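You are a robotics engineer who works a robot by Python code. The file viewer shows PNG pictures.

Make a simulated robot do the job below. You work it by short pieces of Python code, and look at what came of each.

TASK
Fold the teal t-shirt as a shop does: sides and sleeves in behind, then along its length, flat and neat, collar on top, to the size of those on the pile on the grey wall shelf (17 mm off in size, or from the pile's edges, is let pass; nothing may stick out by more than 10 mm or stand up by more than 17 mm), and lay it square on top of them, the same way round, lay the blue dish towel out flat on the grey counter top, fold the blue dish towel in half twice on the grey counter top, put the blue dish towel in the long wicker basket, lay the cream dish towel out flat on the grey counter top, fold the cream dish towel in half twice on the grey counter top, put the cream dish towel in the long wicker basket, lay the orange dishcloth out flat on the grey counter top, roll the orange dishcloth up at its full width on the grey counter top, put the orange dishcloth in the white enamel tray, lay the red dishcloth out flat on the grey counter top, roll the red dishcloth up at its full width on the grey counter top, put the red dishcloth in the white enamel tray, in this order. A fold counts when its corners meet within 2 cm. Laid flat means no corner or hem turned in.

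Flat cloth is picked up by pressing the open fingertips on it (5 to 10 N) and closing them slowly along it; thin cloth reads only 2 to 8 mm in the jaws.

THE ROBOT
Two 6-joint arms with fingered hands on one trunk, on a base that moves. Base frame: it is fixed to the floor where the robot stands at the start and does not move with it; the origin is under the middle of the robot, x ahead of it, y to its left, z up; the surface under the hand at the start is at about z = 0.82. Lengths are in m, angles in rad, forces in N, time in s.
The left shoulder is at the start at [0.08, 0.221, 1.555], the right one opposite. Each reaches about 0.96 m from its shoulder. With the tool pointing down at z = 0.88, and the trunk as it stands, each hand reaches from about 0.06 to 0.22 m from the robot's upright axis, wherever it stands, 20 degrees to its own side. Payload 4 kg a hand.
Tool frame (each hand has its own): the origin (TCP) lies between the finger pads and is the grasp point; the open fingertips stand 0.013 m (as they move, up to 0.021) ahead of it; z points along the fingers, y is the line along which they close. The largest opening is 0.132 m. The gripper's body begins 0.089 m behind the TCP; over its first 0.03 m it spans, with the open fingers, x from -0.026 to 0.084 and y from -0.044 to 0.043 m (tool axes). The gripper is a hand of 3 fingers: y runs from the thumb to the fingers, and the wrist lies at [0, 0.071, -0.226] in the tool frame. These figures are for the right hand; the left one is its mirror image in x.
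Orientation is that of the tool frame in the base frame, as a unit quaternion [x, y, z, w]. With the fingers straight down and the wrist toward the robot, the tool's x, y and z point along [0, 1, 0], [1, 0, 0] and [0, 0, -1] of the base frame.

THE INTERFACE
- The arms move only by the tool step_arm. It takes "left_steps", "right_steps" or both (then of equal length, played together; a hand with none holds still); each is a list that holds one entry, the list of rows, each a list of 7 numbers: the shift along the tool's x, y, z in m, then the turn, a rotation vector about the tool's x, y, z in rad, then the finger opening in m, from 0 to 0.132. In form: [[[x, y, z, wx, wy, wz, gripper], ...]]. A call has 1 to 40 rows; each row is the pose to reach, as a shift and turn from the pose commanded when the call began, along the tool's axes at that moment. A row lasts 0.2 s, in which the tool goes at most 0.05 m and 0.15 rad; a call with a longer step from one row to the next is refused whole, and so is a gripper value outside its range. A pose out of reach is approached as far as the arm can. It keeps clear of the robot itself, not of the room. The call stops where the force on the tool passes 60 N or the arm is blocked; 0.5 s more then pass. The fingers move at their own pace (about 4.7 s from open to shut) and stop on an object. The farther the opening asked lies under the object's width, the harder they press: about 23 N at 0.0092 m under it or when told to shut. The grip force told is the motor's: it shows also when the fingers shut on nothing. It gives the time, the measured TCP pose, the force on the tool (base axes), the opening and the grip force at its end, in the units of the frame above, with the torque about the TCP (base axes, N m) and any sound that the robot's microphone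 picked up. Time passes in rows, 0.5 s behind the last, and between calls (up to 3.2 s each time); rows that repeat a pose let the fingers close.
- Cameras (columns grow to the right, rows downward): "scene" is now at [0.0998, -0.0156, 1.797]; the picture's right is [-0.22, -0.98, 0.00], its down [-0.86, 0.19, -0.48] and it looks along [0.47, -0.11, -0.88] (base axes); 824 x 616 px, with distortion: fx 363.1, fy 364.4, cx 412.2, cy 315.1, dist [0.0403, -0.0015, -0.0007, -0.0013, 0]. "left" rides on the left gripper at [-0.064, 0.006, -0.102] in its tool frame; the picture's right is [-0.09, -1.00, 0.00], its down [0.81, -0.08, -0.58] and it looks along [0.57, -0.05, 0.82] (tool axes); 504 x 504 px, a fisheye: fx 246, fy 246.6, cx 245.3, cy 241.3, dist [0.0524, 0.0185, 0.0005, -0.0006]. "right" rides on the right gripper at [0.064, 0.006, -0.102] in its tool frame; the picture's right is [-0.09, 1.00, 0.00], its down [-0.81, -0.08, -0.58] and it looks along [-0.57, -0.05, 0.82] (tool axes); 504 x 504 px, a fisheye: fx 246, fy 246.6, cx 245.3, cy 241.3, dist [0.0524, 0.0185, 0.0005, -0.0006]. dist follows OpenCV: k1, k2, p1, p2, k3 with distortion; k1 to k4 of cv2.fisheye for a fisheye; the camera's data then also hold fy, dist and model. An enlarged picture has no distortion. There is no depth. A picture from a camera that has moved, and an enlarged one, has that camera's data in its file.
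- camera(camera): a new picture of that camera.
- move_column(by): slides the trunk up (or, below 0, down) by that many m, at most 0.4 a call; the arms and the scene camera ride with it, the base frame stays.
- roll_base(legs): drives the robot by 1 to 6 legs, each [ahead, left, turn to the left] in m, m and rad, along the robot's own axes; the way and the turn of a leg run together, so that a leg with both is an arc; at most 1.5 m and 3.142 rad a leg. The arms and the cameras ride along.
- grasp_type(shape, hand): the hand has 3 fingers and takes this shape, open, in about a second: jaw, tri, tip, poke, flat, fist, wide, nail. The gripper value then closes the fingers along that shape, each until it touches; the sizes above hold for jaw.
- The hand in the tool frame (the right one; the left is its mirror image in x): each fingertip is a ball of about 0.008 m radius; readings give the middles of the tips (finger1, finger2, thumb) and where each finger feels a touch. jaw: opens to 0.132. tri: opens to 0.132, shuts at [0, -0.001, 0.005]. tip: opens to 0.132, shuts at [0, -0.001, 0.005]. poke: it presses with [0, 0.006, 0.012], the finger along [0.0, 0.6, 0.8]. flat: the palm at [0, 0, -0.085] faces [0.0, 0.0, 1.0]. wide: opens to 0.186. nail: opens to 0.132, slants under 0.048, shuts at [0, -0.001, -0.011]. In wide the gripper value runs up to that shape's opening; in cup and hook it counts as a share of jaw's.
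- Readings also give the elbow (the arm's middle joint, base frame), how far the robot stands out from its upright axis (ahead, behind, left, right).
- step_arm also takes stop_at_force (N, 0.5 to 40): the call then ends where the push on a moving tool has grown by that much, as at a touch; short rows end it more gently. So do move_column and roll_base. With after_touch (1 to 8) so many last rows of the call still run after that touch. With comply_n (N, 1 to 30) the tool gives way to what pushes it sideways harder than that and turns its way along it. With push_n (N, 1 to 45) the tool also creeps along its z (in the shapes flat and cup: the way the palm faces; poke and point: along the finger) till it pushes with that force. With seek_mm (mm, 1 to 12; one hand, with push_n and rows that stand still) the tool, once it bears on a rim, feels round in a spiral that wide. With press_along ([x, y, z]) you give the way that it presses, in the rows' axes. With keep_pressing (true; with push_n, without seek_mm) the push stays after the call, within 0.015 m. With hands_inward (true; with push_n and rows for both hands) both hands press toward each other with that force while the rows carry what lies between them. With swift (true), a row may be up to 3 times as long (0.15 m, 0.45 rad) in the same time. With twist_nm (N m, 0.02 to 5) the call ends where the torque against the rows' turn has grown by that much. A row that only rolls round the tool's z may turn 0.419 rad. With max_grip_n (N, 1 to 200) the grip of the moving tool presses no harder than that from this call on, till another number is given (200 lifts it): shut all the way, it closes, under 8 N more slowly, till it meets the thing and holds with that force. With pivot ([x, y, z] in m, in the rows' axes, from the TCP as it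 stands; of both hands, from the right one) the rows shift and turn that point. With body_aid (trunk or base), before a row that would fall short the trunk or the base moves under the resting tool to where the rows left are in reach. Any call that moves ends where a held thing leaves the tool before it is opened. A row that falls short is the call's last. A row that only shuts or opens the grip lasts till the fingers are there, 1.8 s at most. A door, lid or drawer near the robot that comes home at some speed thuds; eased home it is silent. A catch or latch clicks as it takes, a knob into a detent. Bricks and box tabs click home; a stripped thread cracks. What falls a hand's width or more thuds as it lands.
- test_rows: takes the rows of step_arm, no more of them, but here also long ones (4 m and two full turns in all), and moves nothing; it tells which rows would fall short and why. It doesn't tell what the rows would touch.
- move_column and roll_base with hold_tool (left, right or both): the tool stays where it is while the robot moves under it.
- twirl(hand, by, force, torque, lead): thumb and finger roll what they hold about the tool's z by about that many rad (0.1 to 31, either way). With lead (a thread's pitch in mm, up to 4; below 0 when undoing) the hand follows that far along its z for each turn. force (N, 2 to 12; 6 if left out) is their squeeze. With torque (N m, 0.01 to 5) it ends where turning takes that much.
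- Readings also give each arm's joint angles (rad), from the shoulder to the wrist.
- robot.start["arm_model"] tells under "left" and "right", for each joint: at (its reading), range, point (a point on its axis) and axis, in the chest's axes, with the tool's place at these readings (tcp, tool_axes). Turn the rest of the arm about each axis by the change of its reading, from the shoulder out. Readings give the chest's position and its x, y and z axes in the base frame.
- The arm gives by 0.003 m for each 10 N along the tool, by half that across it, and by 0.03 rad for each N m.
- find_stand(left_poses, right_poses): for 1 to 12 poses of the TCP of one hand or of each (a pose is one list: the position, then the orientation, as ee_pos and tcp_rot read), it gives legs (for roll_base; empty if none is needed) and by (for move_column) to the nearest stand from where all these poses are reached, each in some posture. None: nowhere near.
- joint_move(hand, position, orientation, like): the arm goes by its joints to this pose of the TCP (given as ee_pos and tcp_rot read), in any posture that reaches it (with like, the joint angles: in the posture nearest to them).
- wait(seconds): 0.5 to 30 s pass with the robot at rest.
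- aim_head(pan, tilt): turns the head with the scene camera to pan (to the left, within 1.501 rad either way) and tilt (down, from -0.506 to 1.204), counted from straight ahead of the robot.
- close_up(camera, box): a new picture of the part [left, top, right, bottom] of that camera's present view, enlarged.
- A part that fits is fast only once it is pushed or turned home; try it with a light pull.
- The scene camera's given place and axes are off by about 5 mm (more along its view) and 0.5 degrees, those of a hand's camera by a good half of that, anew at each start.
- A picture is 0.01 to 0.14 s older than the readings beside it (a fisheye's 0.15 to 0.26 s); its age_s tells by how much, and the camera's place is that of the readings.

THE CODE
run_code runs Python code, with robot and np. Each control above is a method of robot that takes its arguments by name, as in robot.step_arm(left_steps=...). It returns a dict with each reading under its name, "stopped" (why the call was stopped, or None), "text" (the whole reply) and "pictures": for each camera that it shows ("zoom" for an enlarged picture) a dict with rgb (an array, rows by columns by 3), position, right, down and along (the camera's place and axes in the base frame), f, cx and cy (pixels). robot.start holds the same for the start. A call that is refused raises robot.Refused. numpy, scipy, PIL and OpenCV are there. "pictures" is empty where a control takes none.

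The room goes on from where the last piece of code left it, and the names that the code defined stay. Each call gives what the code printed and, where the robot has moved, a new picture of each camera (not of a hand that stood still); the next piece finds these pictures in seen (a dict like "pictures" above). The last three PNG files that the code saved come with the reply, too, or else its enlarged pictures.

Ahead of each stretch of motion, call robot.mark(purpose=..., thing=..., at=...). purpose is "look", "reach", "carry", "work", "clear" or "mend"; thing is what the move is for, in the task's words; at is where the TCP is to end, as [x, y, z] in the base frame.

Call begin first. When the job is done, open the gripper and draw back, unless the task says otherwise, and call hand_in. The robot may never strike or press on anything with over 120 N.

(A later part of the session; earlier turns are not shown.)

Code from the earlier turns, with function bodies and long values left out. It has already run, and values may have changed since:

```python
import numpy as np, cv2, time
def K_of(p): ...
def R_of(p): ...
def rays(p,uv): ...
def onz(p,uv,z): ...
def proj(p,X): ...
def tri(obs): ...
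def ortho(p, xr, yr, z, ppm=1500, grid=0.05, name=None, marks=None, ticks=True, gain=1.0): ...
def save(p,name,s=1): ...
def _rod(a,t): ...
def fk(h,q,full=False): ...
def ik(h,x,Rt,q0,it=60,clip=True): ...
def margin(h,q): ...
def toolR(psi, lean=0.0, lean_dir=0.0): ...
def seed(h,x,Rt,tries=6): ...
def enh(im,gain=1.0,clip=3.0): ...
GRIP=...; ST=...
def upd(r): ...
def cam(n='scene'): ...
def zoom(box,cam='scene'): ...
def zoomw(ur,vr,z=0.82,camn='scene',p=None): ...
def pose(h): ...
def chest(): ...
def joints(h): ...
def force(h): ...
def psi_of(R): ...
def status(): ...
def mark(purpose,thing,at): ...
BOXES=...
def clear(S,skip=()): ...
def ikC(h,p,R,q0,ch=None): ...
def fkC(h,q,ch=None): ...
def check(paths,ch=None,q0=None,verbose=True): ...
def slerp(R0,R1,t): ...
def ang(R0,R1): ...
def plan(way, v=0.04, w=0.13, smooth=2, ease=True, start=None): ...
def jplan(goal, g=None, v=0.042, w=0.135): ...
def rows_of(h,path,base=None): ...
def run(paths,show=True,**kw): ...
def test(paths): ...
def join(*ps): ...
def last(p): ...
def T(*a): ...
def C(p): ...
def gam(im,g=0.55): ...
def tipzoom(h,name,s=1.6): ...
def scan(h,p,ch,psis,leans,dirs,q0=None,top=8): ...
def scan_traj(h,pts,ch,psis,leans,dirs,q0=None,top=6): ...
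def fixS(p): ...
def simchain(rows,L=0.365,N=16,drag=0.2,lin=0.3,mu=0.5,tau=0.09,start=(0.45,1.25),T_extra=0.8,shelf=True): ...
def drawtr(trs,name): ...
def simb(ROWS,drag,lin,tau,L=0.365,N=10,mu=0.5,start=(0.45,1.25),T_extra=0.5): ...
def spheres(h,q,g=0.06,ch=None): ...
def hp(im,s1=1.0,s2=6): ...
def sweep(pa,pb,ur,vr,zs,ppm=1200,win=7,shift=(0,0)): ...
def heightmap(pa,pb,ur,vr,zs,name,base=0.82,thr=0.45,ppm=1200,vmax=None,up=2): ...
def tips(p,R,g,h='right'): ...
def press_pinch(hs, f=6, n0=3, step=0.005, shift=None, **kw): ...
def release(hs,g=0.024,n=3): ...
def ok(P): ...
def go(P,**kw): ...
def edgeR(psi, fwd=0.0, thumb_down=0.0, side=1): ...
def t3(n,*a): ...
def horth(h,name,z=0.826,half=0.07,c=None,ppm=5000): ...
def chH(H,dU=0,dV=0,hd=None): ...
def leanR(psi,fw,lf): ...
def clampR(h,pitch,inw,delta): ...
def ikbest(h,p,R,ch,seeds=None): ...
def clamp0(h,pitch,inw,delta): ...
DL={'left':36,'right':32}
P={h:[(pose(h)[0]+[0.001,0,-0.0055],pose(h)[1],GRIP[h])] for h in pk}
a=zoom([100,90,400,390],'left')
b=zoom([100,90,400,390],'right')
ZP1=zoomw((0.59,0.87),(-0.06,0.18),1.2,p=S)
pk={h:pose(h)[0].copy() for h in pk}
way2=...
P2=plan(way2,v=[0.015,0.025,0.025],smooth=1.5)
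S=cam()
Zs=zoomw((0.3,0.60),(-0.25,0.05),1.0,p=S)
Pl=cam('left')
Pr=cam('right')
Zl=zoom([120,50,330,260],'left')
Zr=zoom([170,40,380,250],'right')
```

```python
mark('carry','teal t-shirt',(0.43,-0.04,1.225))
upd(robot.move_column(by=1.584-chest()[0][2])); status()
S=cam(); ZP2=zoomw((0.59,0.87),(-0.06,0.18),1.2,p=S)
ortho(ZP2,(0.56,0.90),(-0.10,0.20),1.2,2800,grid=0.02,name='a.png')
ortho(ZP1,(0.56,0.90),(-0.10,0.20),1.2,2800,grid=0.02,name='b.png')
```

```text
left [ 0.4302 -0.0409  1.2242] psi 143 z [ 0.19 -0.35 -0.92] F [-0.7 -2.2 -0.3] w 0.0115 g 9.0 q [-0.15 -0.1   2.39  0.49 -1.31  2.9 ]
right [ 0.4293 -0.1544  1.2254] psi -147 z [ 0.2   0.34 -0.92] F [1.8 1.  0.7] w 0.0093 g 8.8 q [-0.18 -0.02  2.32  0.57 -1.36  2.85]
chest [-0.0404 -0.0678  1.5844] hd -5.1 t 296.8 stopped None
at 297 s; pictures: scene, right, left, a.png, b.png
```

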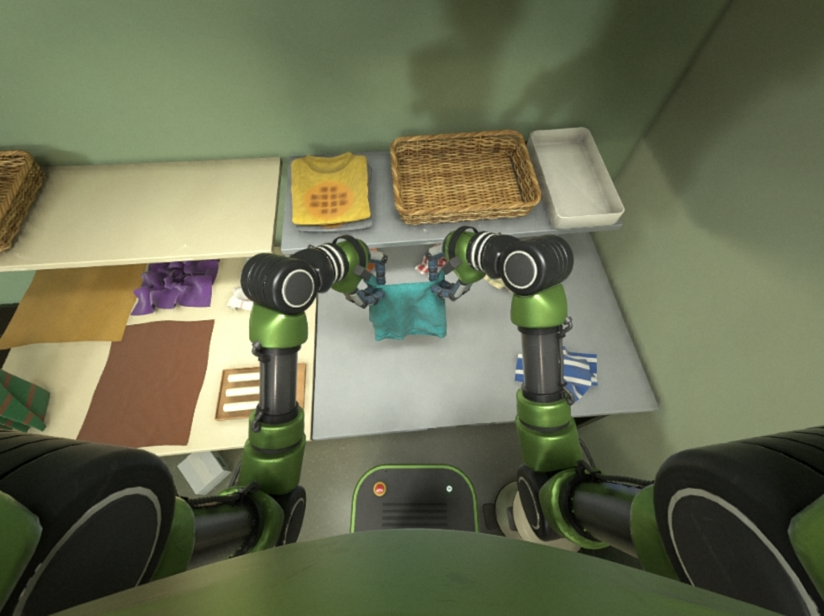

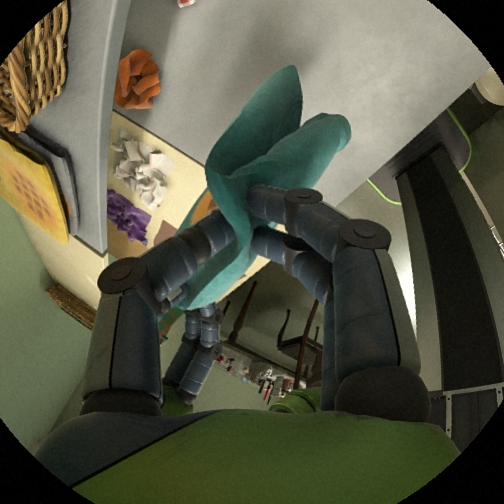

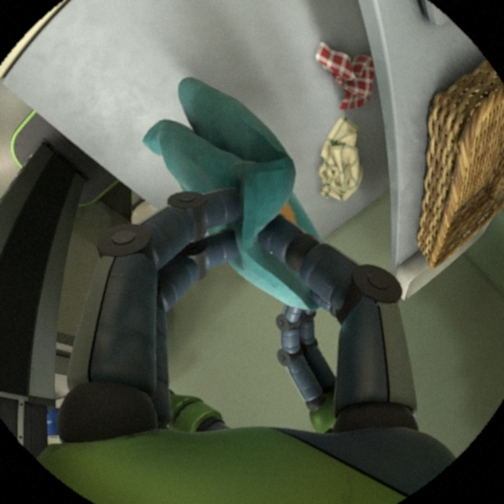

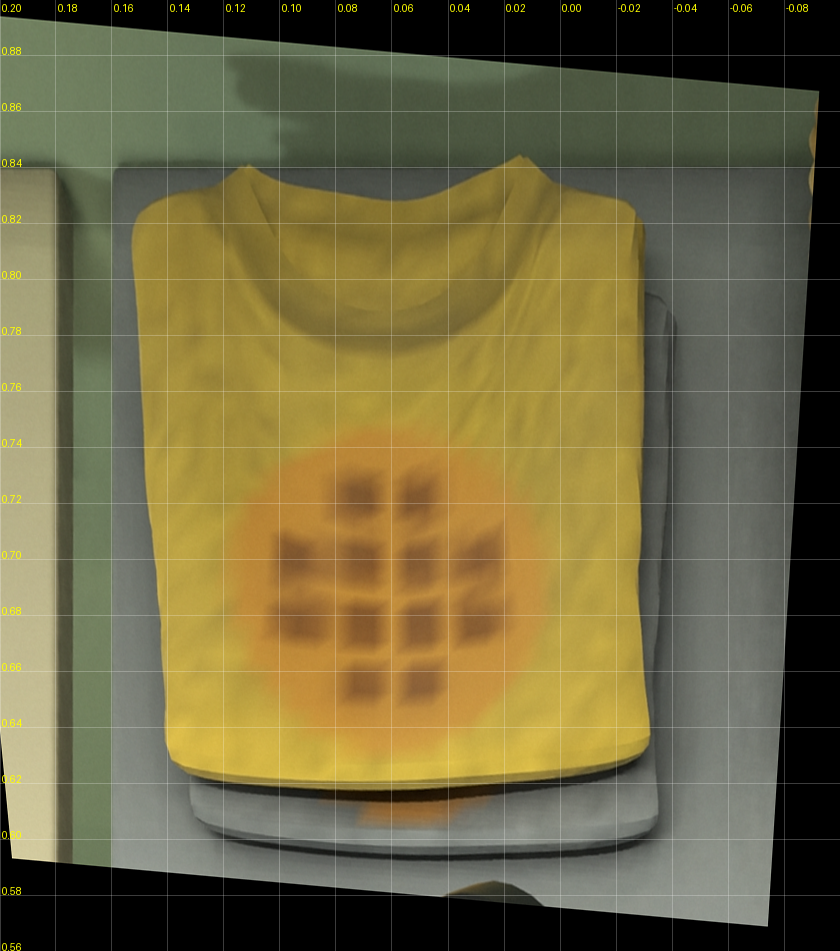

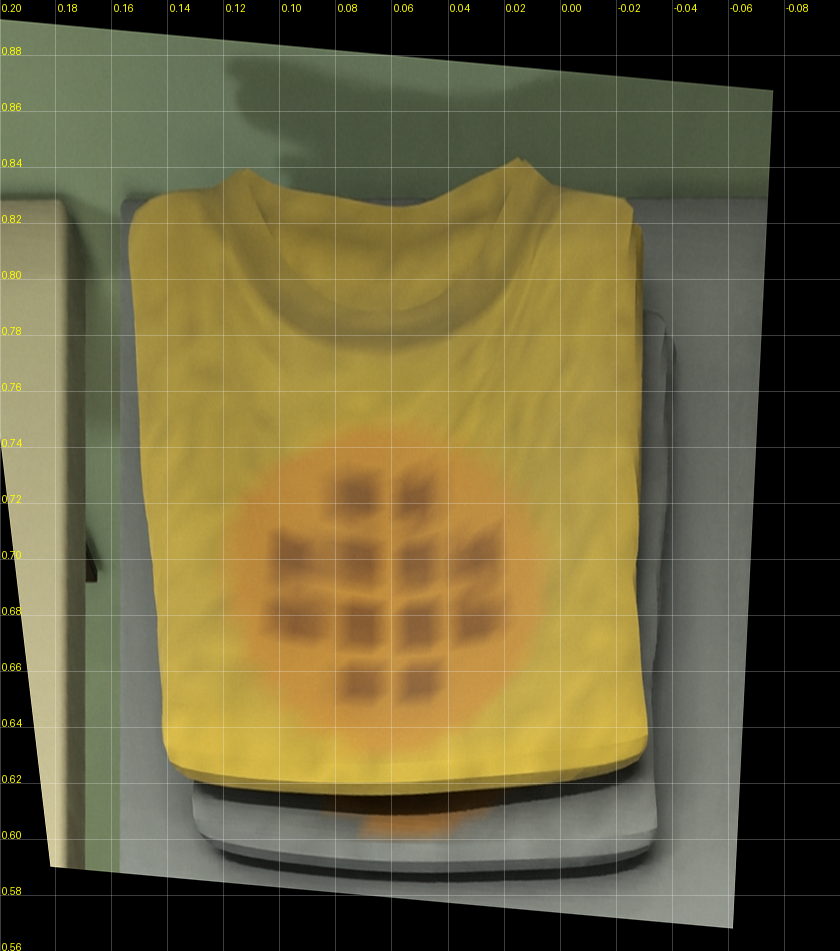

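```python
dV=0.156
mark('carry','teal t-shirt',(0.76,pk['left'][1]+dV,1.455))
way3={h:[((0.475,pk[h][1]+dV*0.35,1.39),clampR(h,18,22,41),0),((0.53,pk[h][1]+dV*0.8,1.465),clampR(h,30,22,38),0),((0.65,pk[h][1]+dV,1.47),clampR(h,50,20,31),0),((0.76,pk[h][1]+dV,1.455),clampR(h,62,18,28),0)] for h in pk}
P3=plan(way3,v=[0.03,0.03,0.025,0.02],smooth=2.5); go(P3)
upd(robot.wait(seconds=0.5))
S=cam(); Pl=cam('left'); Pr=cam('right')
Zs=zoomw((0.62,0.87),(-0.06,0.18),1.33,p=S); save(enh(Zs['rgb'],clip=2),'a.png')
```

```text
chk left n 23 err 0.0000 [] jmargin 0.04 dq 0.10 clear 0.107 tknuckle/wall@22 q [ 0.23  0.55  1.79  1.04 -0.83  2.16]
 chk right n 23 err 0.0001 [] jmargin 0.02 dq 0.11 clear 0.107 tknuckle/wall@22 q [-0.44  0.7   1.51  0.48 -0.47  2.46]
 arms apart 0.048 tknuckle/tknuckle@6
left [0.7606 0.1143 1.4571] psi 123 z [ 0.84 -0.31 -0.45] F [-1.9 -2.2  0.8] w 0.0094 g 9.1 q [ 0.23  0.54  1.82  1.03 -0.84  2.18]
right [0.7605 0.0015 1.4561] psi -123 z [ 0.84  0.31 -0.45] F [-0.6  1.7 -0.2] w 0.0093 g 9.3 q [-0.44  0.69  1.54  0.46 -0.49  2.48]
chest [-0.0366 -0.0665  1.5842] hd -5.1 t 303.6 stopped None
at 304 s; pictures: scene, right, left, a.png
```

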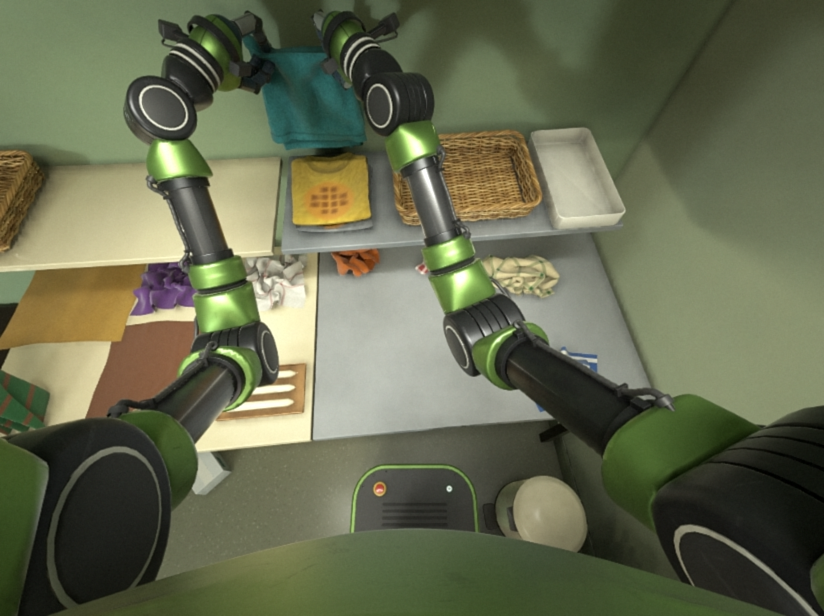

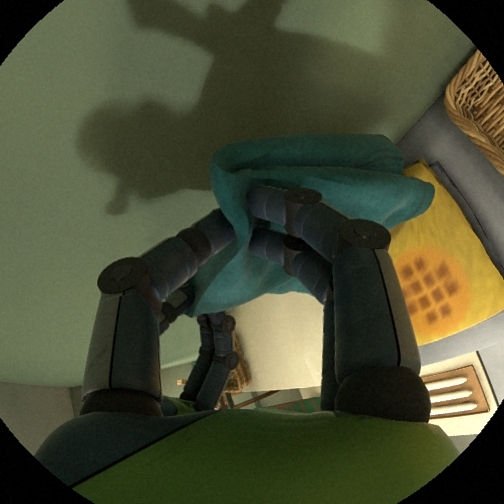

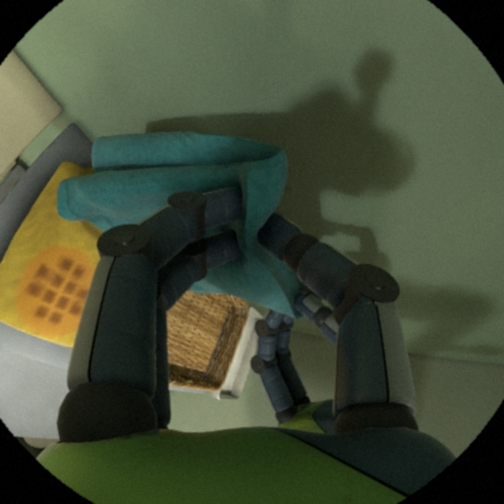

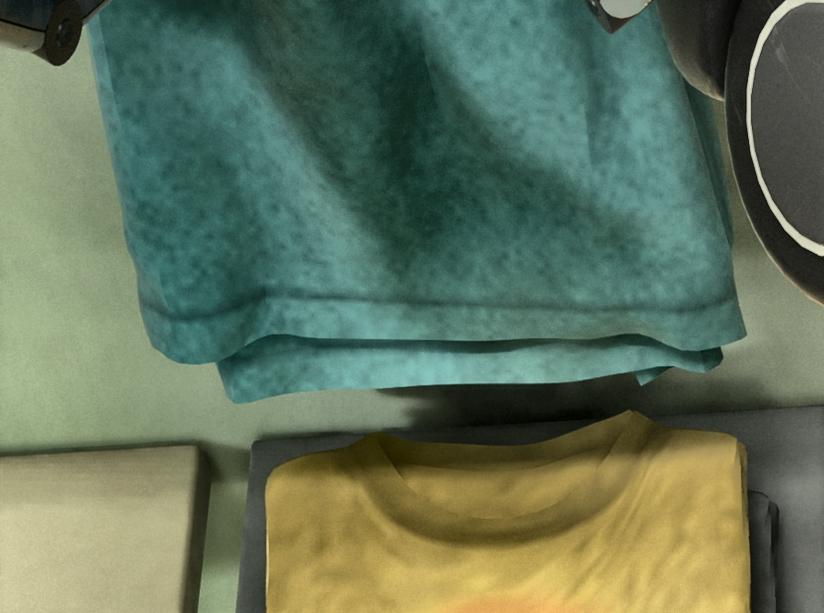

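```python
Zl=zoom([0,90,200,290],'left'); Zr=zoom([320,90,504,290],'right')
save(np.concatenate([enh(gam(Zl['rgb'],0.8),clip=2),enh(gam(Zr['rgb'],0.8),clip=2)],1),'a.png',1.5)
print(Pl['position'],Pr['position'],Zl['rgb'].shape,Zr['rgb'].shape)
t3('hemL',(Zs,(175,360),1),(Pl,(58,195),1))
t3('hemR',(Zs,(745,335),1),(Pr,(433,195),1))
t3('shelf corner',(Zs,(254,441),1),(Pl,(77,123),1))
for n,Pc,uv in (('shL',Pl,(93,150)),('shR',Pr,(400,150))):
    print(n,[onz(Pc,uv,z).round(3) for z in (1.255,1.27,1.285)])
```

```text
[0.7035 0.2019 1.5157] [ 0.7023 -0.0871  1.5144] (504, 504, 3) (504, 504, 3)
hemL [0.7584 0.1511 1.298 ] 0.0004
hemR [ 0.7559 -0.0379  1.2969] 0.0008
shelf corner [0.8811 0.1688 1.1688] 0.0025
shL [array([0.831, 0.143, 1.255]), array([0.824, 0.146, 1.27 ]), array([0.816, 0.15 , 1.285])]
shR [array([ 0.826, -0.03 ,  1.255]), array([ 0.819, -0.034,  1.27 ]), array([ 0.812, -0.037,  1.285])]
at 304 s; pictures: a.png
```

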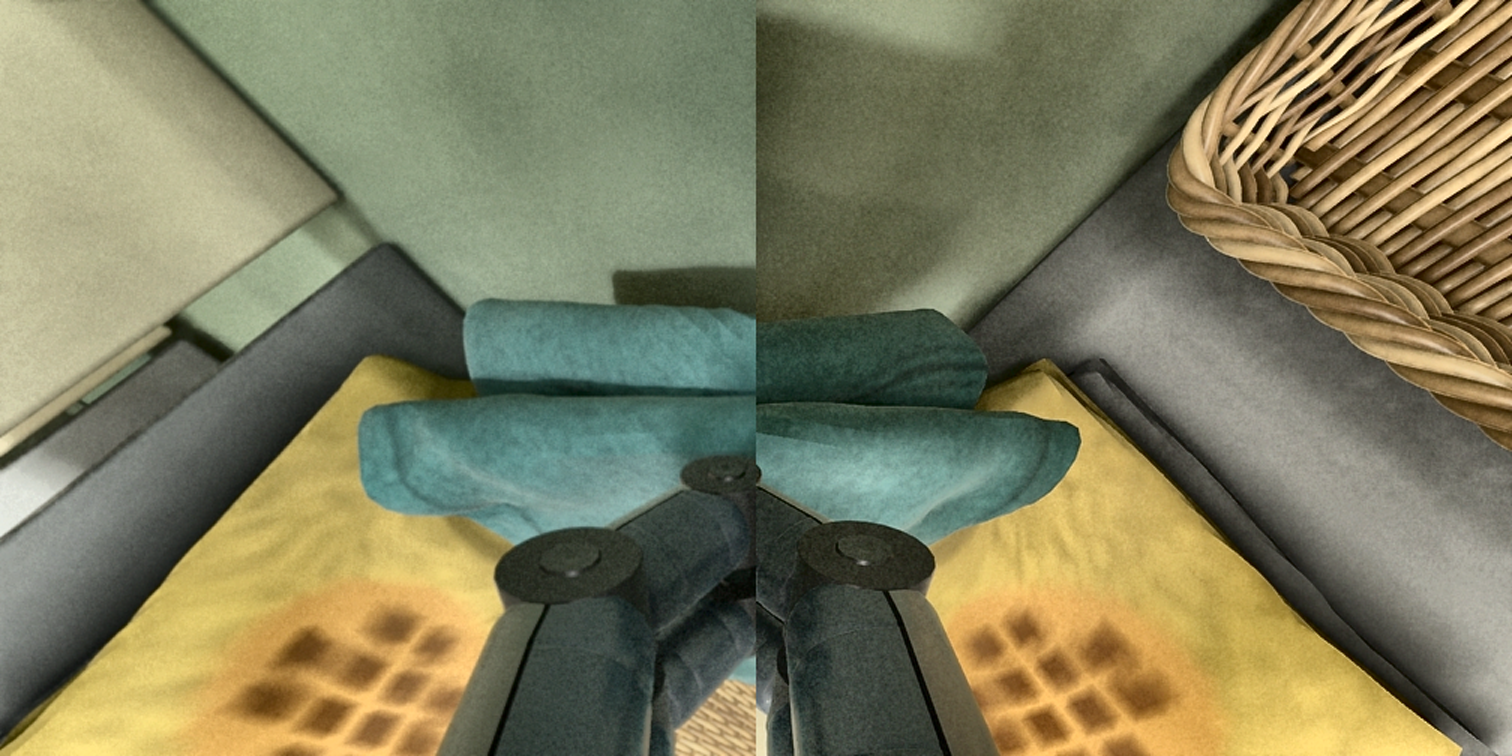

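```python
t3('pile FL',(Zs,(269,472),1),(Zl,(370,357),1.5))
t3('pile FR',(Zs,(738,436),1),(Zr,(1045-756,360),1.5))
ortho(Pl,(0.58,0.88),(-0.08,0.2),1.2,2400,grid=0.02,name='a.png'); ortho(Pr,(0.58,0.88),(-0.08,0.2),1.2,2400,grid=0.02,name='b.png')
BOXES['wall']=([0.872,-2,0],[2,2,3])
VL,VR=pose('left')[0][1]+0.001,pose('right')[0][1]+0.001
pts=[(0.805,1.435,64),(0.818,1.405,64),(0.812,1.372,62),(0.775,1.340,60),(0.725,1.305,57),(0.675,1.265,54),(0.652,1.243,52)]
way4={h:[((U,V,z),clampR(h,pt,18,28),0) for U,z,pt in pts] for h,V in (('left',VL),('right',VR))}
P4=plan(way4,v=0.014,smooth=1.5); r_=check(P4); print(ok(P4))
```

```text
pile FL [0.8148 0.1498 1.2058] 0.0001
pile FR [ 0.8223 -0.0299  1.2021] 0.0022
 chk left n 25 err 0.0000 [] jmargin 0.66 dq 0.06 clear 0.006 fknuckle/pile@24 q [ 0.26  0.09  1.9   1.2  -0.79  1.92]
 chk right n 25 err 0.0000 [] jmargin 0.45 dq 0.11 clear 0.006 fknuckle/pile@24 q [-0.51  0.28  1.65  0.42 -0.33  2.55]
 arms apart 0.060 tknuckle/tknuckle@4
True
at 304 s; pictures: scene, a.png, b.png
```

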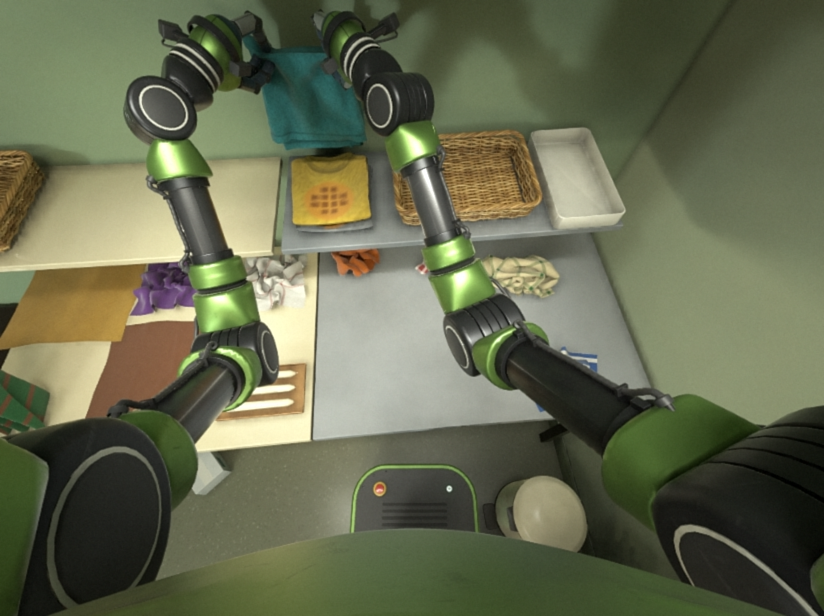

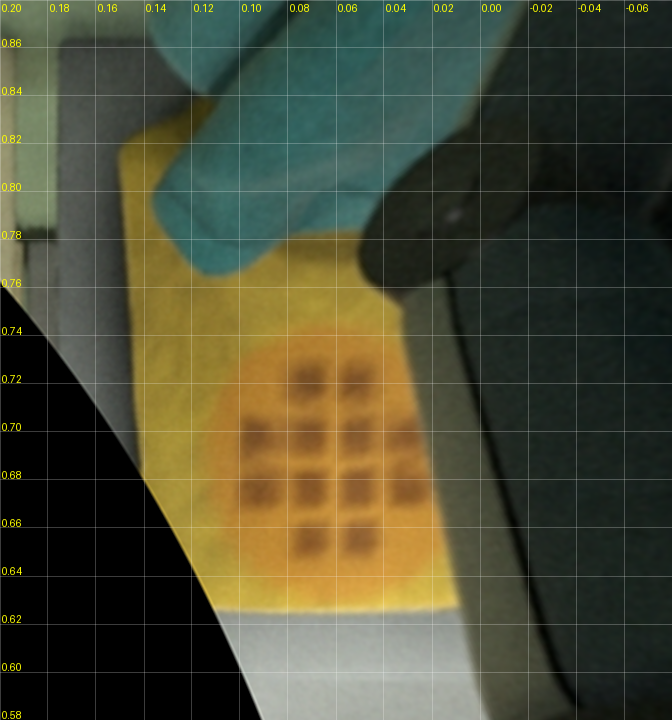

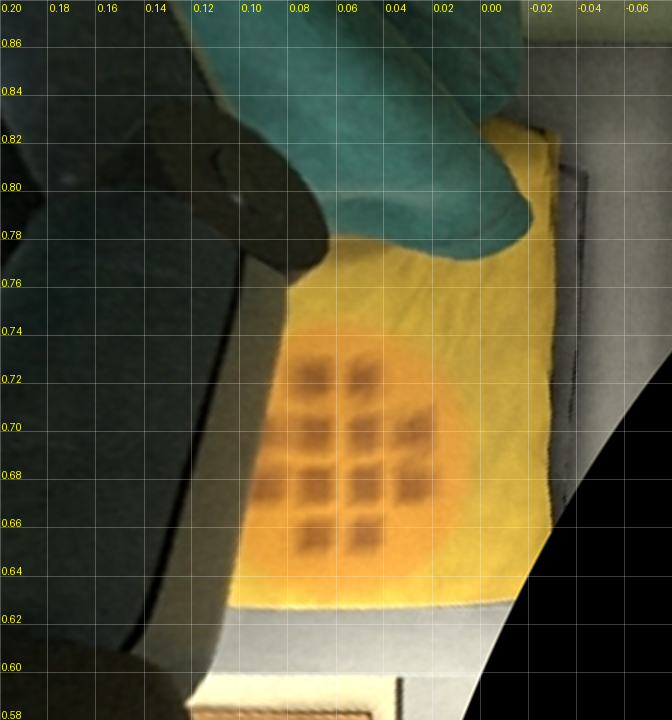

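```python
mark('carry','teal t-shirt',(0.655,VL,1.247))
pts=[(0.805,1.435,64),(0.820,1.405,64),(0.815,1.372,62),(0.778,1.340,59),(0.728,1.305,55),(0.680,1.268,50),(0.655,1.247,47)]
way4={h:[((U,V,z),clampR(h,pt,18,28),0) for U,z,pt in pts] for h,V in (('left',VL),('right',VR))}
P4=plan(way4,v=0.014,smooth=1.5); go(P4,minclear=0.004)
S=cam(); Pl=cam('left'); Pr=cam('right')
Zs=zoomw((0.60,0.89),(-0.07,0.19),1.22,p=S); ortho(Zs,(0.58,0.90),(-0.09,0.20),1.225,2800,grid=0.02,name='a.png')
```

```text
chk left n 25 err 0.0000 [] jmargin 0.66 dq 0.06 clear 0.012 fknuckle/pile@24 q [ 0.26  0.14  1.91  1.07 -0.85  2.09]
 chk right n 25 err 0.0001 [] jmargin 0.32 dq 0.11 clear 0.012 fknuckle/pile@24 q [-0.5   0.32  1.65  0.33 -0.44  2.68]
 arms apart 0.060 tknuckle/tknuckle@4
left [0.6549 0.1156 1.2471] psi 138 z [ 0.7  -0.31 -0.65] F [-0.6 -2.   0.8] w 0.0096 g 9.1 q [ 0.26  0.13  1.92  1.08 -0.85  2.08]
right [0.6546 0.0021 1.2475] psi -138 z [ 0.7   0.31 -0.64] F [ 0.9  1.  -0.4] w 0.0091 g 8.8 q [-0.51  0.32  1.66  0.31 -0.44  2.7 ]
chest [-0.0383 -0.0667  1.5842] hd -5.1 t 309.8 stopped None
at 310 s; pictures: scene, right, left, a.png
```

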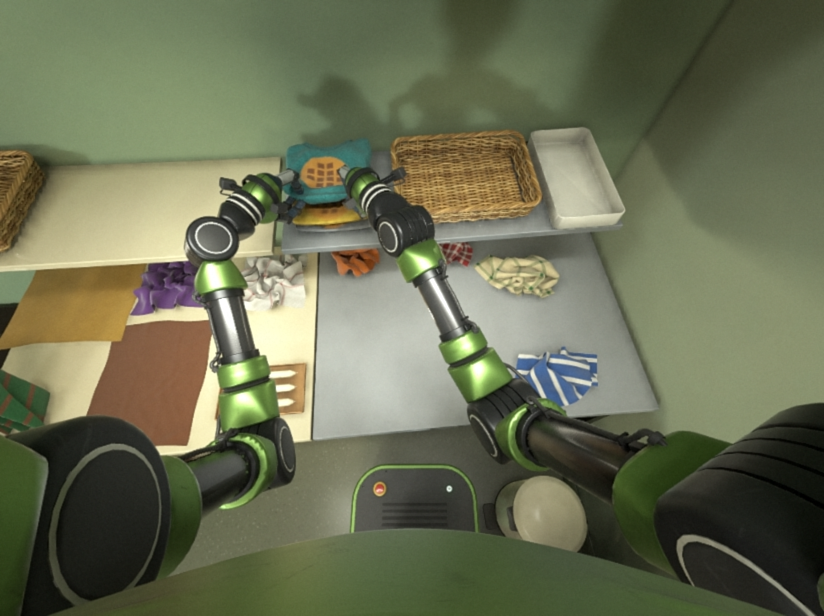

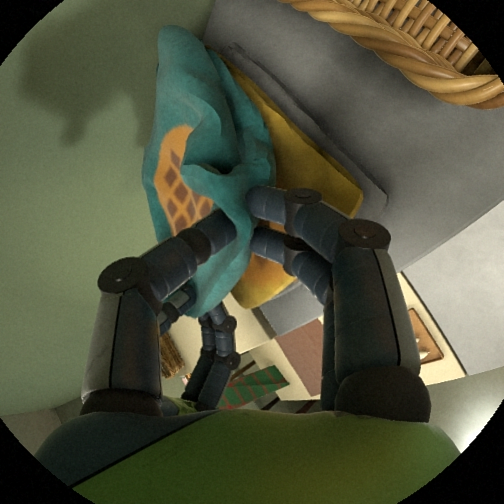

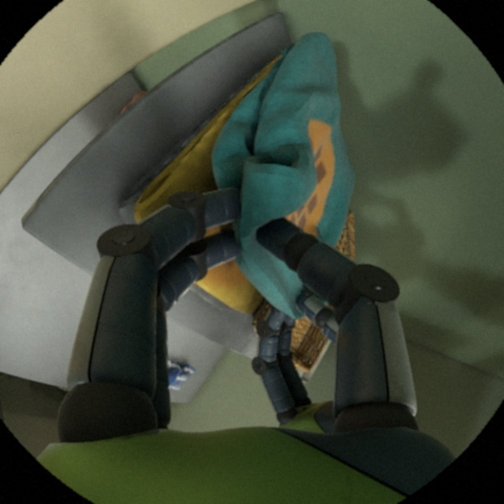

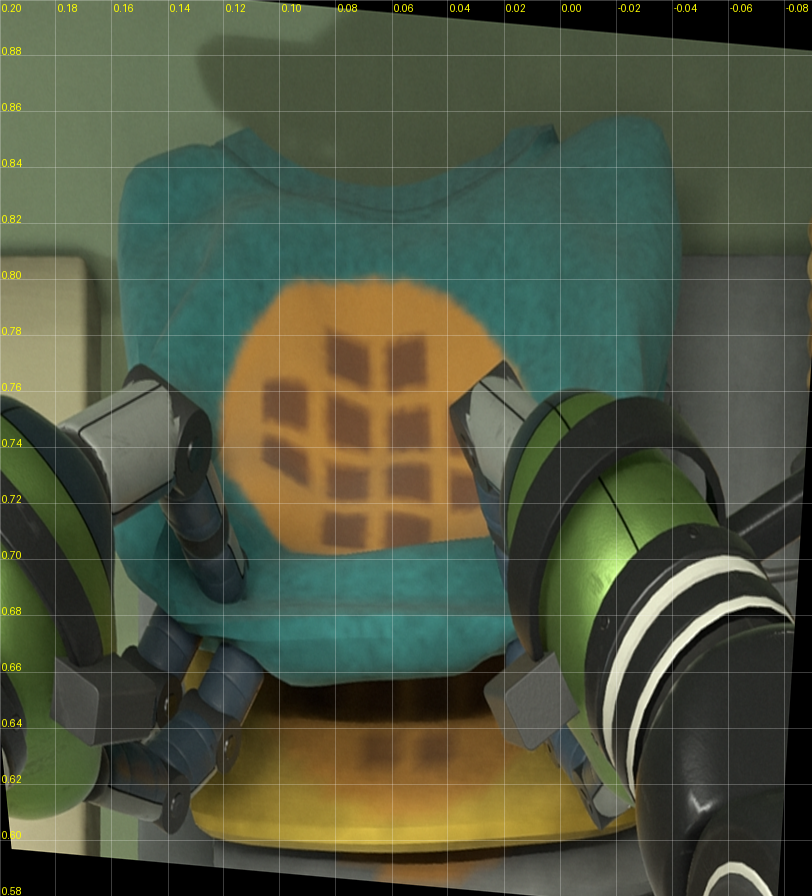

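```python
Zl=zoom([170,10,400,240],'left'); Zr=zoom([110,10,340,240],'right')
save(np.concatenate([enh(gam(Zl['rgb'],0.7),clip=2),enh(gam(Zr['rgb'],0.7),clip=2)],1),'a.png',1.6)
save(enh(Zs['rgb'],clip=2),'b.png',1.3)
print(Pl['position'],Pr['position'],S['position'])
```

```text
[0.6148 0.2031 1.3184] [ 0.6129 -0.0866  1.3182] [ 0.057  -0.075   1.8242]
at 310 s; pictures: a.png, b.png
```

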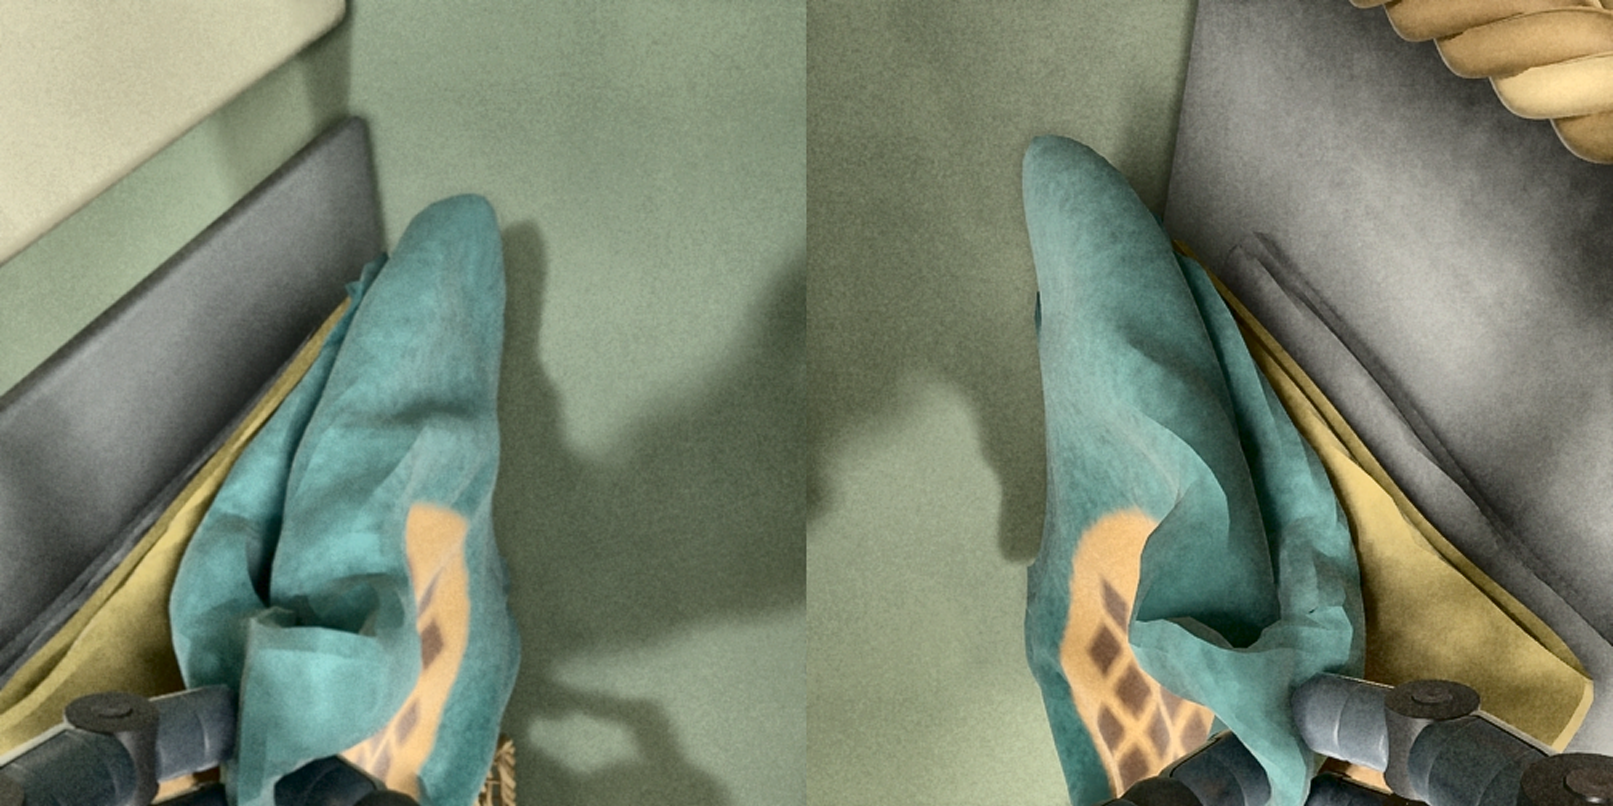

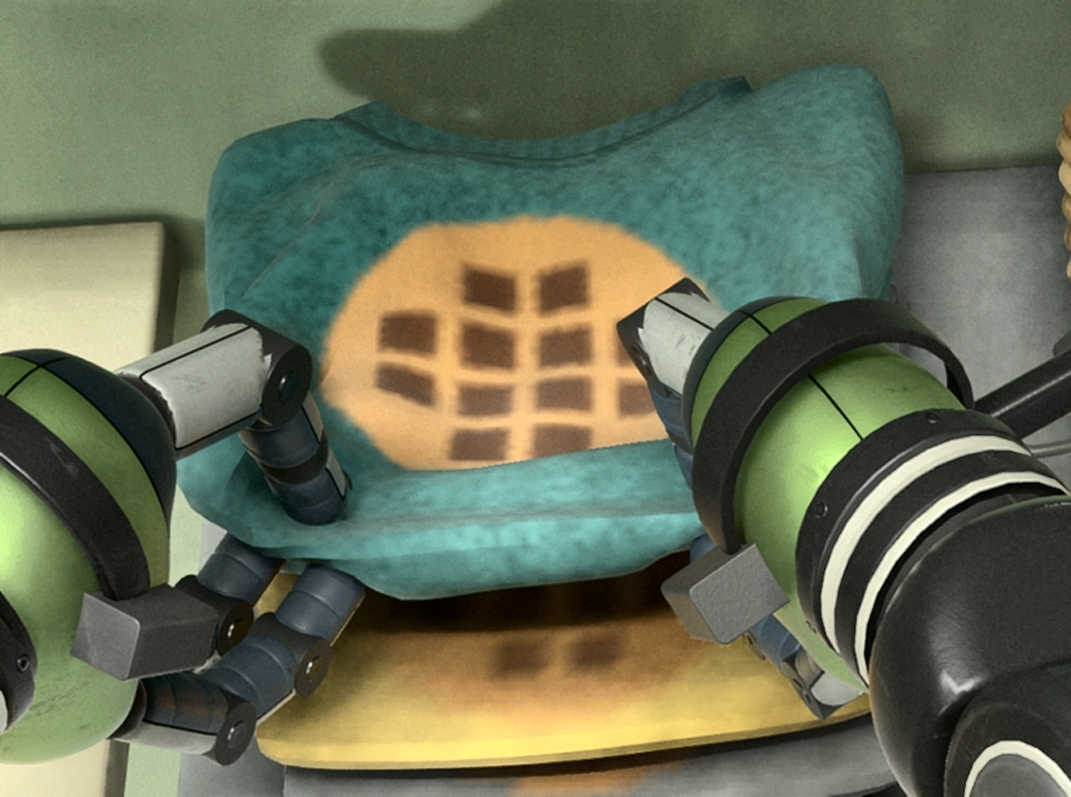

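```python
t3('shL',(Zs,(228,148),1.3),(Zl,(484,200),1.6))
t3('shR',(Zs,(872,74),1.3),(Zr,(1033-806,140),1.6))
t3('collarR',(Zs,(745,78),1.3),(Zr,(1037-806,293),1.6))
t3('sq top right',(Zs,(562,288),1.3),(Zr,(1108-806,660),1.6))
t3('sq2 right',(Zs,(565,345),1.3),(Zr,(1132-806,690),1.6))
t3('pile NR',(Zs,(880,705),1.3),(Zr,(1590-806,690),1.6))
Zs2=zoomw((0.66,0.86),(-0.05,0.17),1.24,p=S)
heightmap(Zs2,Zr,(0.67,0.87),(-0.06,0.17),np.arange(1.20,1.29,0.001),'a.png',base=1.202,ppm=1400,thr=0.35)
heightmap(Zs2,Zl,(0.67,0.87),(-0.06,0.17),np.arange(1.20,1.29,0.001),'b.png',base=1.202,ppm=1400,thr=0.35)
```

```text
shL [0.8338 0.1518 1.2263] 0.0014
shR [ 0.8668 -0.0346  1.2142] 0.0005
collarR [0.8736 0.0048 1.2095] 0.0013
sq top right [0.743  0.0514 1.2418] 0.0046
sq2 right [0.7267 0.0506 1.2395] 0.0024
pile NR [ 0.6363 -0.0286  1.1919] 0.0016
shift 0.004 median z 1.228
shift -0.004 median z 1.235
at 310 s; pictures: a.png, b.png
```

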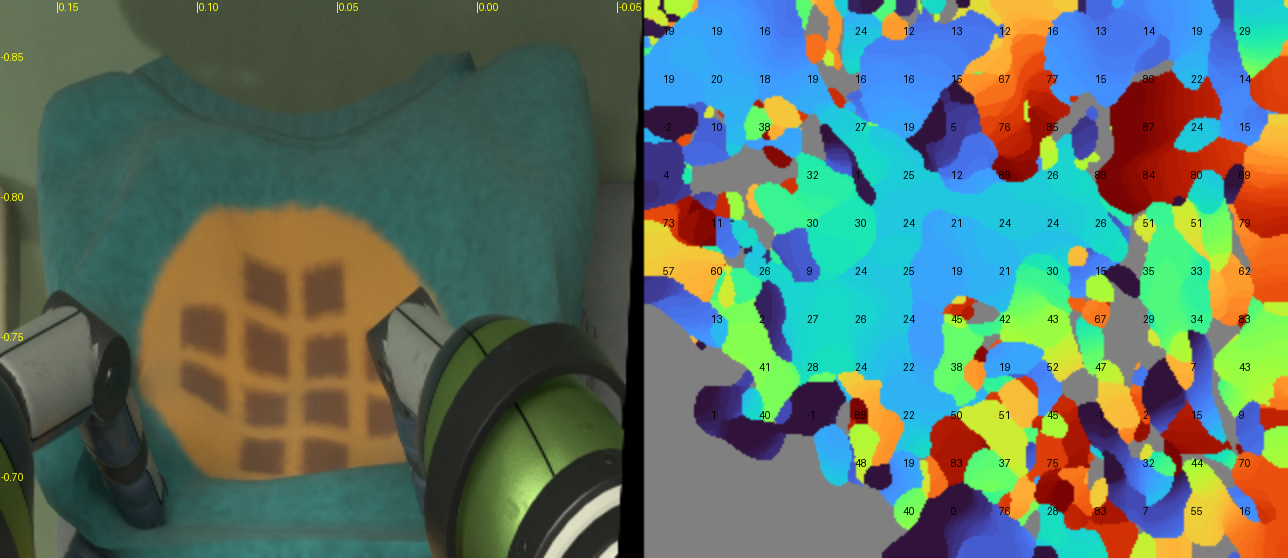

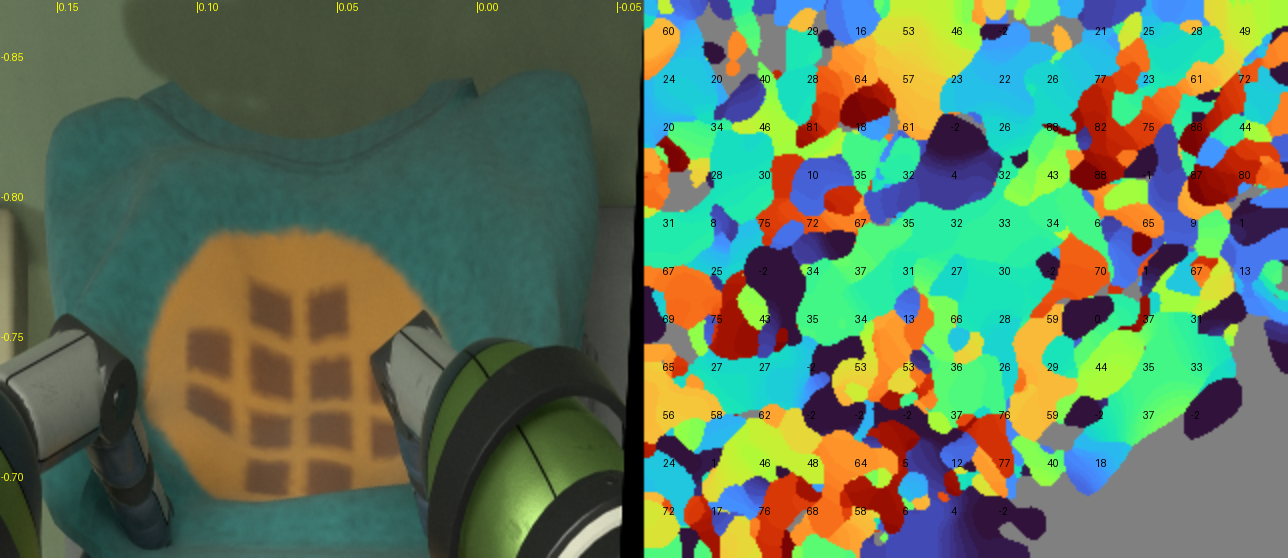

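```python
mark('carry','teal t-shirt',(0.628,VL,1.234))
way5={'left':[((0.640,VL+0.001,1.242),clampR('left',52,17,27),0),((0.628,VL+0.002,1.234),clampR('left',55,16,26),0)],
      'right':[((0.638,VR+0.001,1.242),clampR('right',52,18,27),0),((0.624,VR+0.002,1.234),clampR('right',55,18,26),0)]}
P5=plan(way5,v=0.008,smooth=1.2); go(P5,minclear=0.004)
S=cam(); Pl=cam('left'); Pr=cam('right')
Zs=zoomw((0.60,0.89),(-0.07,0.19),1.22,p=S); ortho(Zs,(0.58,0.90),(-0.09,0.20),1.225,2800,grid=0.02,name='b.png')
Zl=zoom([150,10,400,260],'left'); Zr=zoom([100,10,350,260],'right')
save(np.concatenate([enh(gam(Zl['rgb'],0.7),clip=2),enh(gam(Zr['rgb'],0.7),clip=2)],1),'a.png',1.6)
```

```text
chk left n 6 err 0.0001 [] jmargin 0.61 dq 0.06 clear 0.010 fknuckle/pile@2 q [ 0.26 -0.    1.95  1.26 -0.71  1.83]
 chk right n 6 err 0.0000 [] jmargin 0.32 dq 0.05 clear 0.010 fknuckle/pile@2 q [-0.55  0.2   1.7   0.32 -0.24  2.64]
 arms apart 0.061 tknuckle/tknuckle@1
left [0.6281 0.1175 1.2339] psi 135 z [ 0.79 -0.28 -0.55] F [-1.  -2.   0.9] w 0.0096 g 9.1 q [ 0.26 -0.01  1.96  1.26 -0.72  1.83]
right [0.6242 0.0044 1.2341] psi -134 z [ 0.78  0.31 -0.55] F [ 1.2  2.2 -0.3] w 0.0091 g 9.3 q [-0.55  0.2   1.71  0.28 -0.25  2.68]
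chest [-0.0388 -0.0668  1.5842] hd -5.1 t 311.7 stopped None
at 312 s; pictures: scene, right, left, b.png, a.png
```

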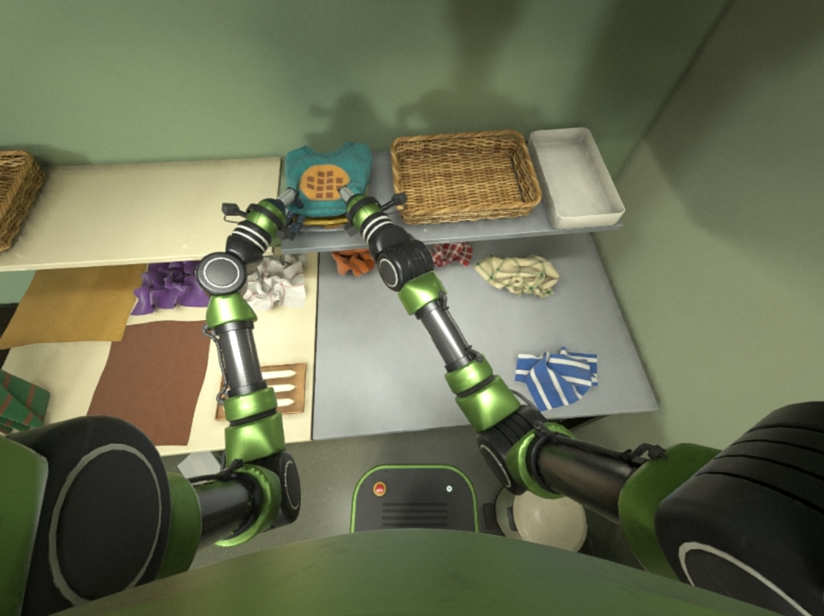

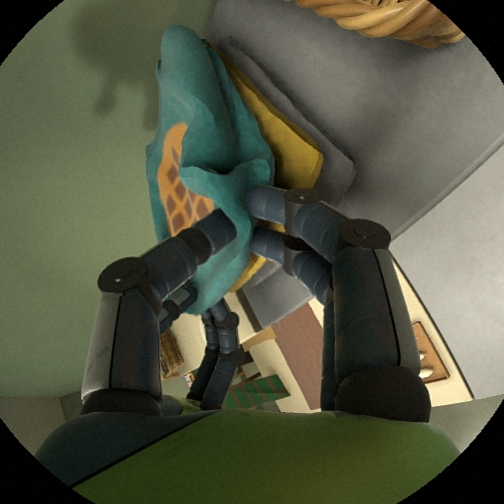

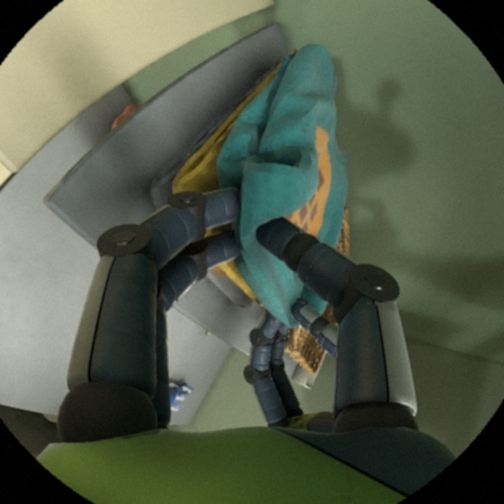

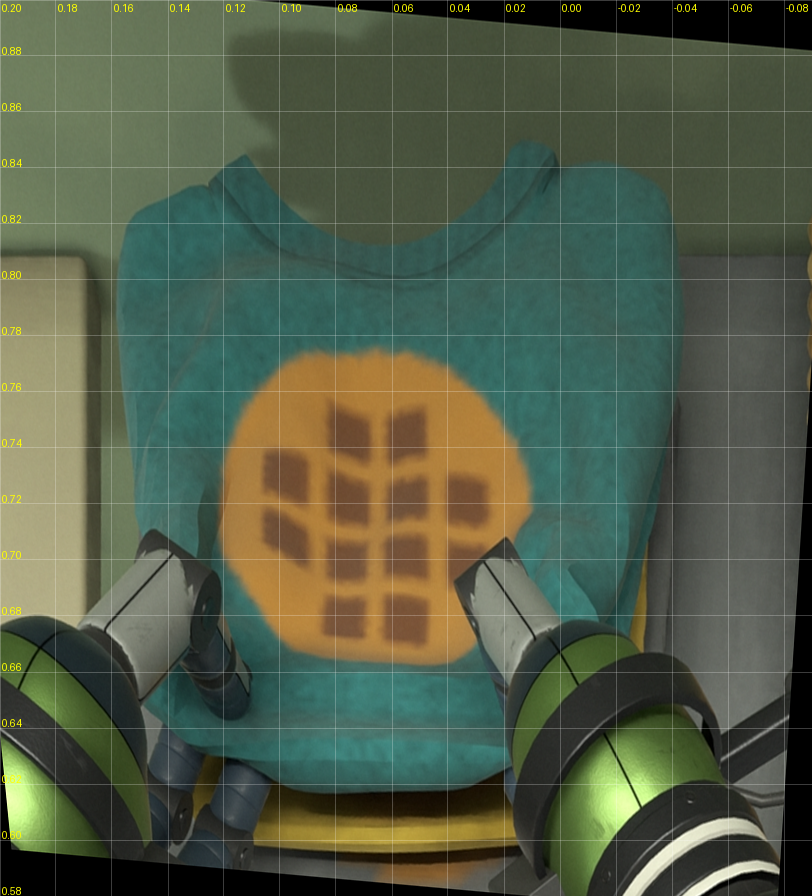

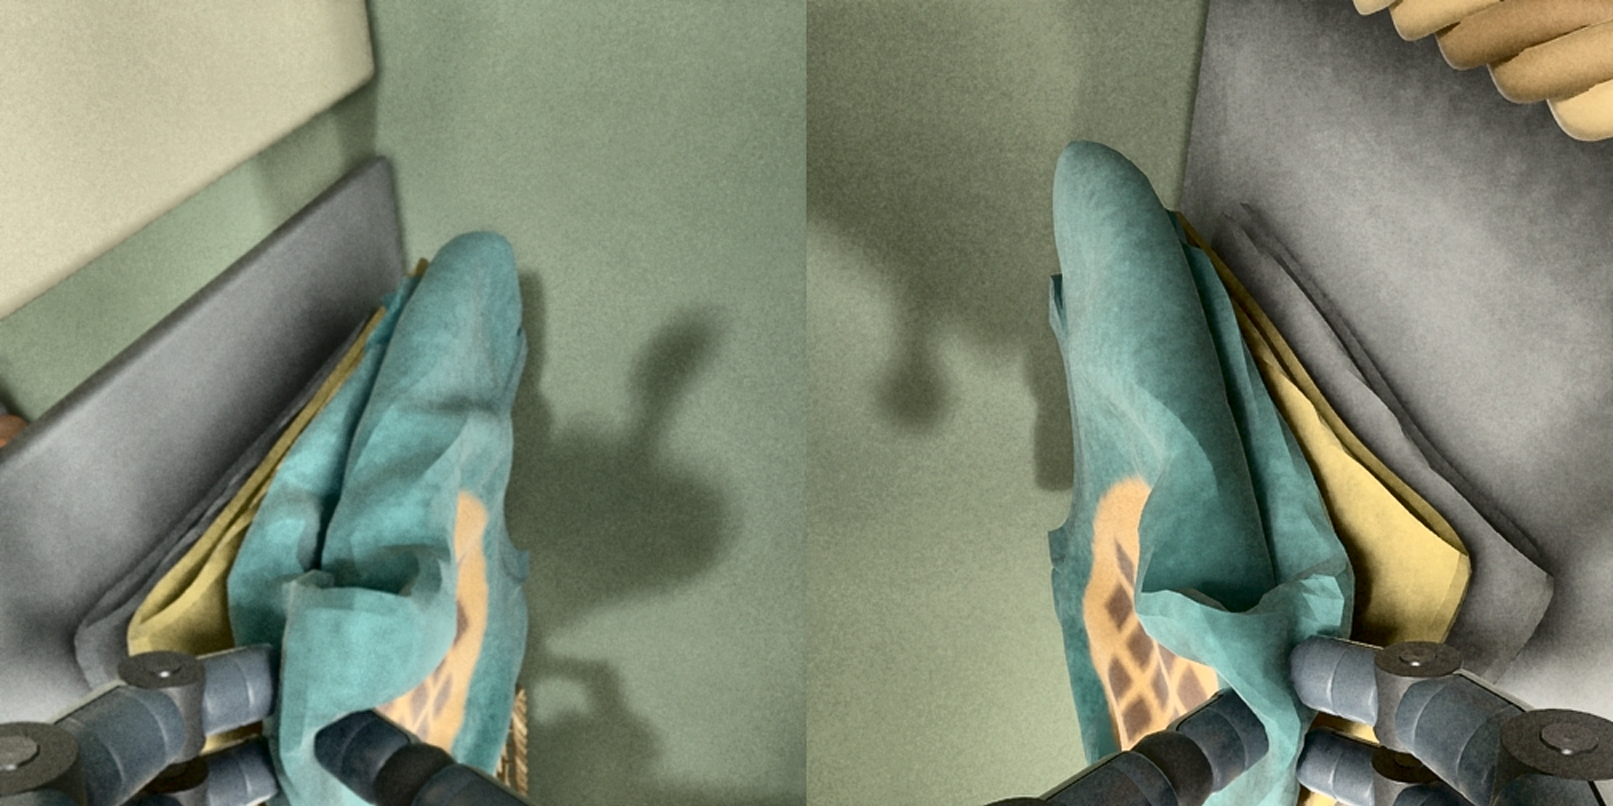

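```python
mark('clear','teal t-shirt',(0.575,VL+0.01,1.25))
pL,pR=pose('left')[0],pose('right')[0]
wayA={'left':[(pL+[-0.002,0,-0.003],clampR('left',52,16,12),0)],'right':[(pR+[-0.002,0,-0.003],clampR('right',52,24,14),0)]}
PA=plan(wayA,v=0.008,w=0.08,smooth=1)
PB={}
for h in PA:
    p,R,_=PA[h][-1]; PB[h]=[(p-R[:,1]*(g_-0.009)/2*0.8,R,g_) for g_ in (0.015,0.021,0.027,0.032,0.032)]
PC=plan({h:[(PB[h][-1][0]+[-0.035,0,0.002],None,0.034),(PB[h][-1][0]+[-0.06,s*0.015,0.03],None,0.034)] for h,s in (('left',1),('right',-1))},v=[0.012,0.025],smooth=1.2,start=last(PB))
P=join(PA,PB,PC); r_=check(P); print(ok(P))
```

```text
chk left n 16 err 0.0000 [] jmargin 0.36 dq 0.11 clear 0.016 fknuckle/pile@0 q [ 0.28 -0.12  2.21  0.95 -0.69  2.36]
 chk right n 16 err 0.0573 [4, 5, 6, 7, 8, 9, 10, 11, 12, 13, 14, 15] jmargin 0.00 dq 0.10 clear 0.016 fknuckle/shelf@5 q [-0.56  0.09  1.96  0.02 -0.38  3.  ]
 arms apart 0.065 tknuckle/tknuckle@0
right hand would fall short: row 13, 14, 15, 16 (row 13: joint 6 at its end (1 is at the shoulder); short by 0.013 m and 0.017 rad; no clear posture reaches the last pose from here; it does with the base 0.1 m ahead and 0.0 to the left; it does with the tool turned by [0.192, -0.192, -0.017] rad about the base axes; with body_aid the robot looks for a place from which the rows are in reach)
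left fingertips at the last pose, as now bent (base frame): [[0.505, 0.305, 1.257], [0.505, 0.281, 1.258],
False
at 312 s; pictures: scene
```

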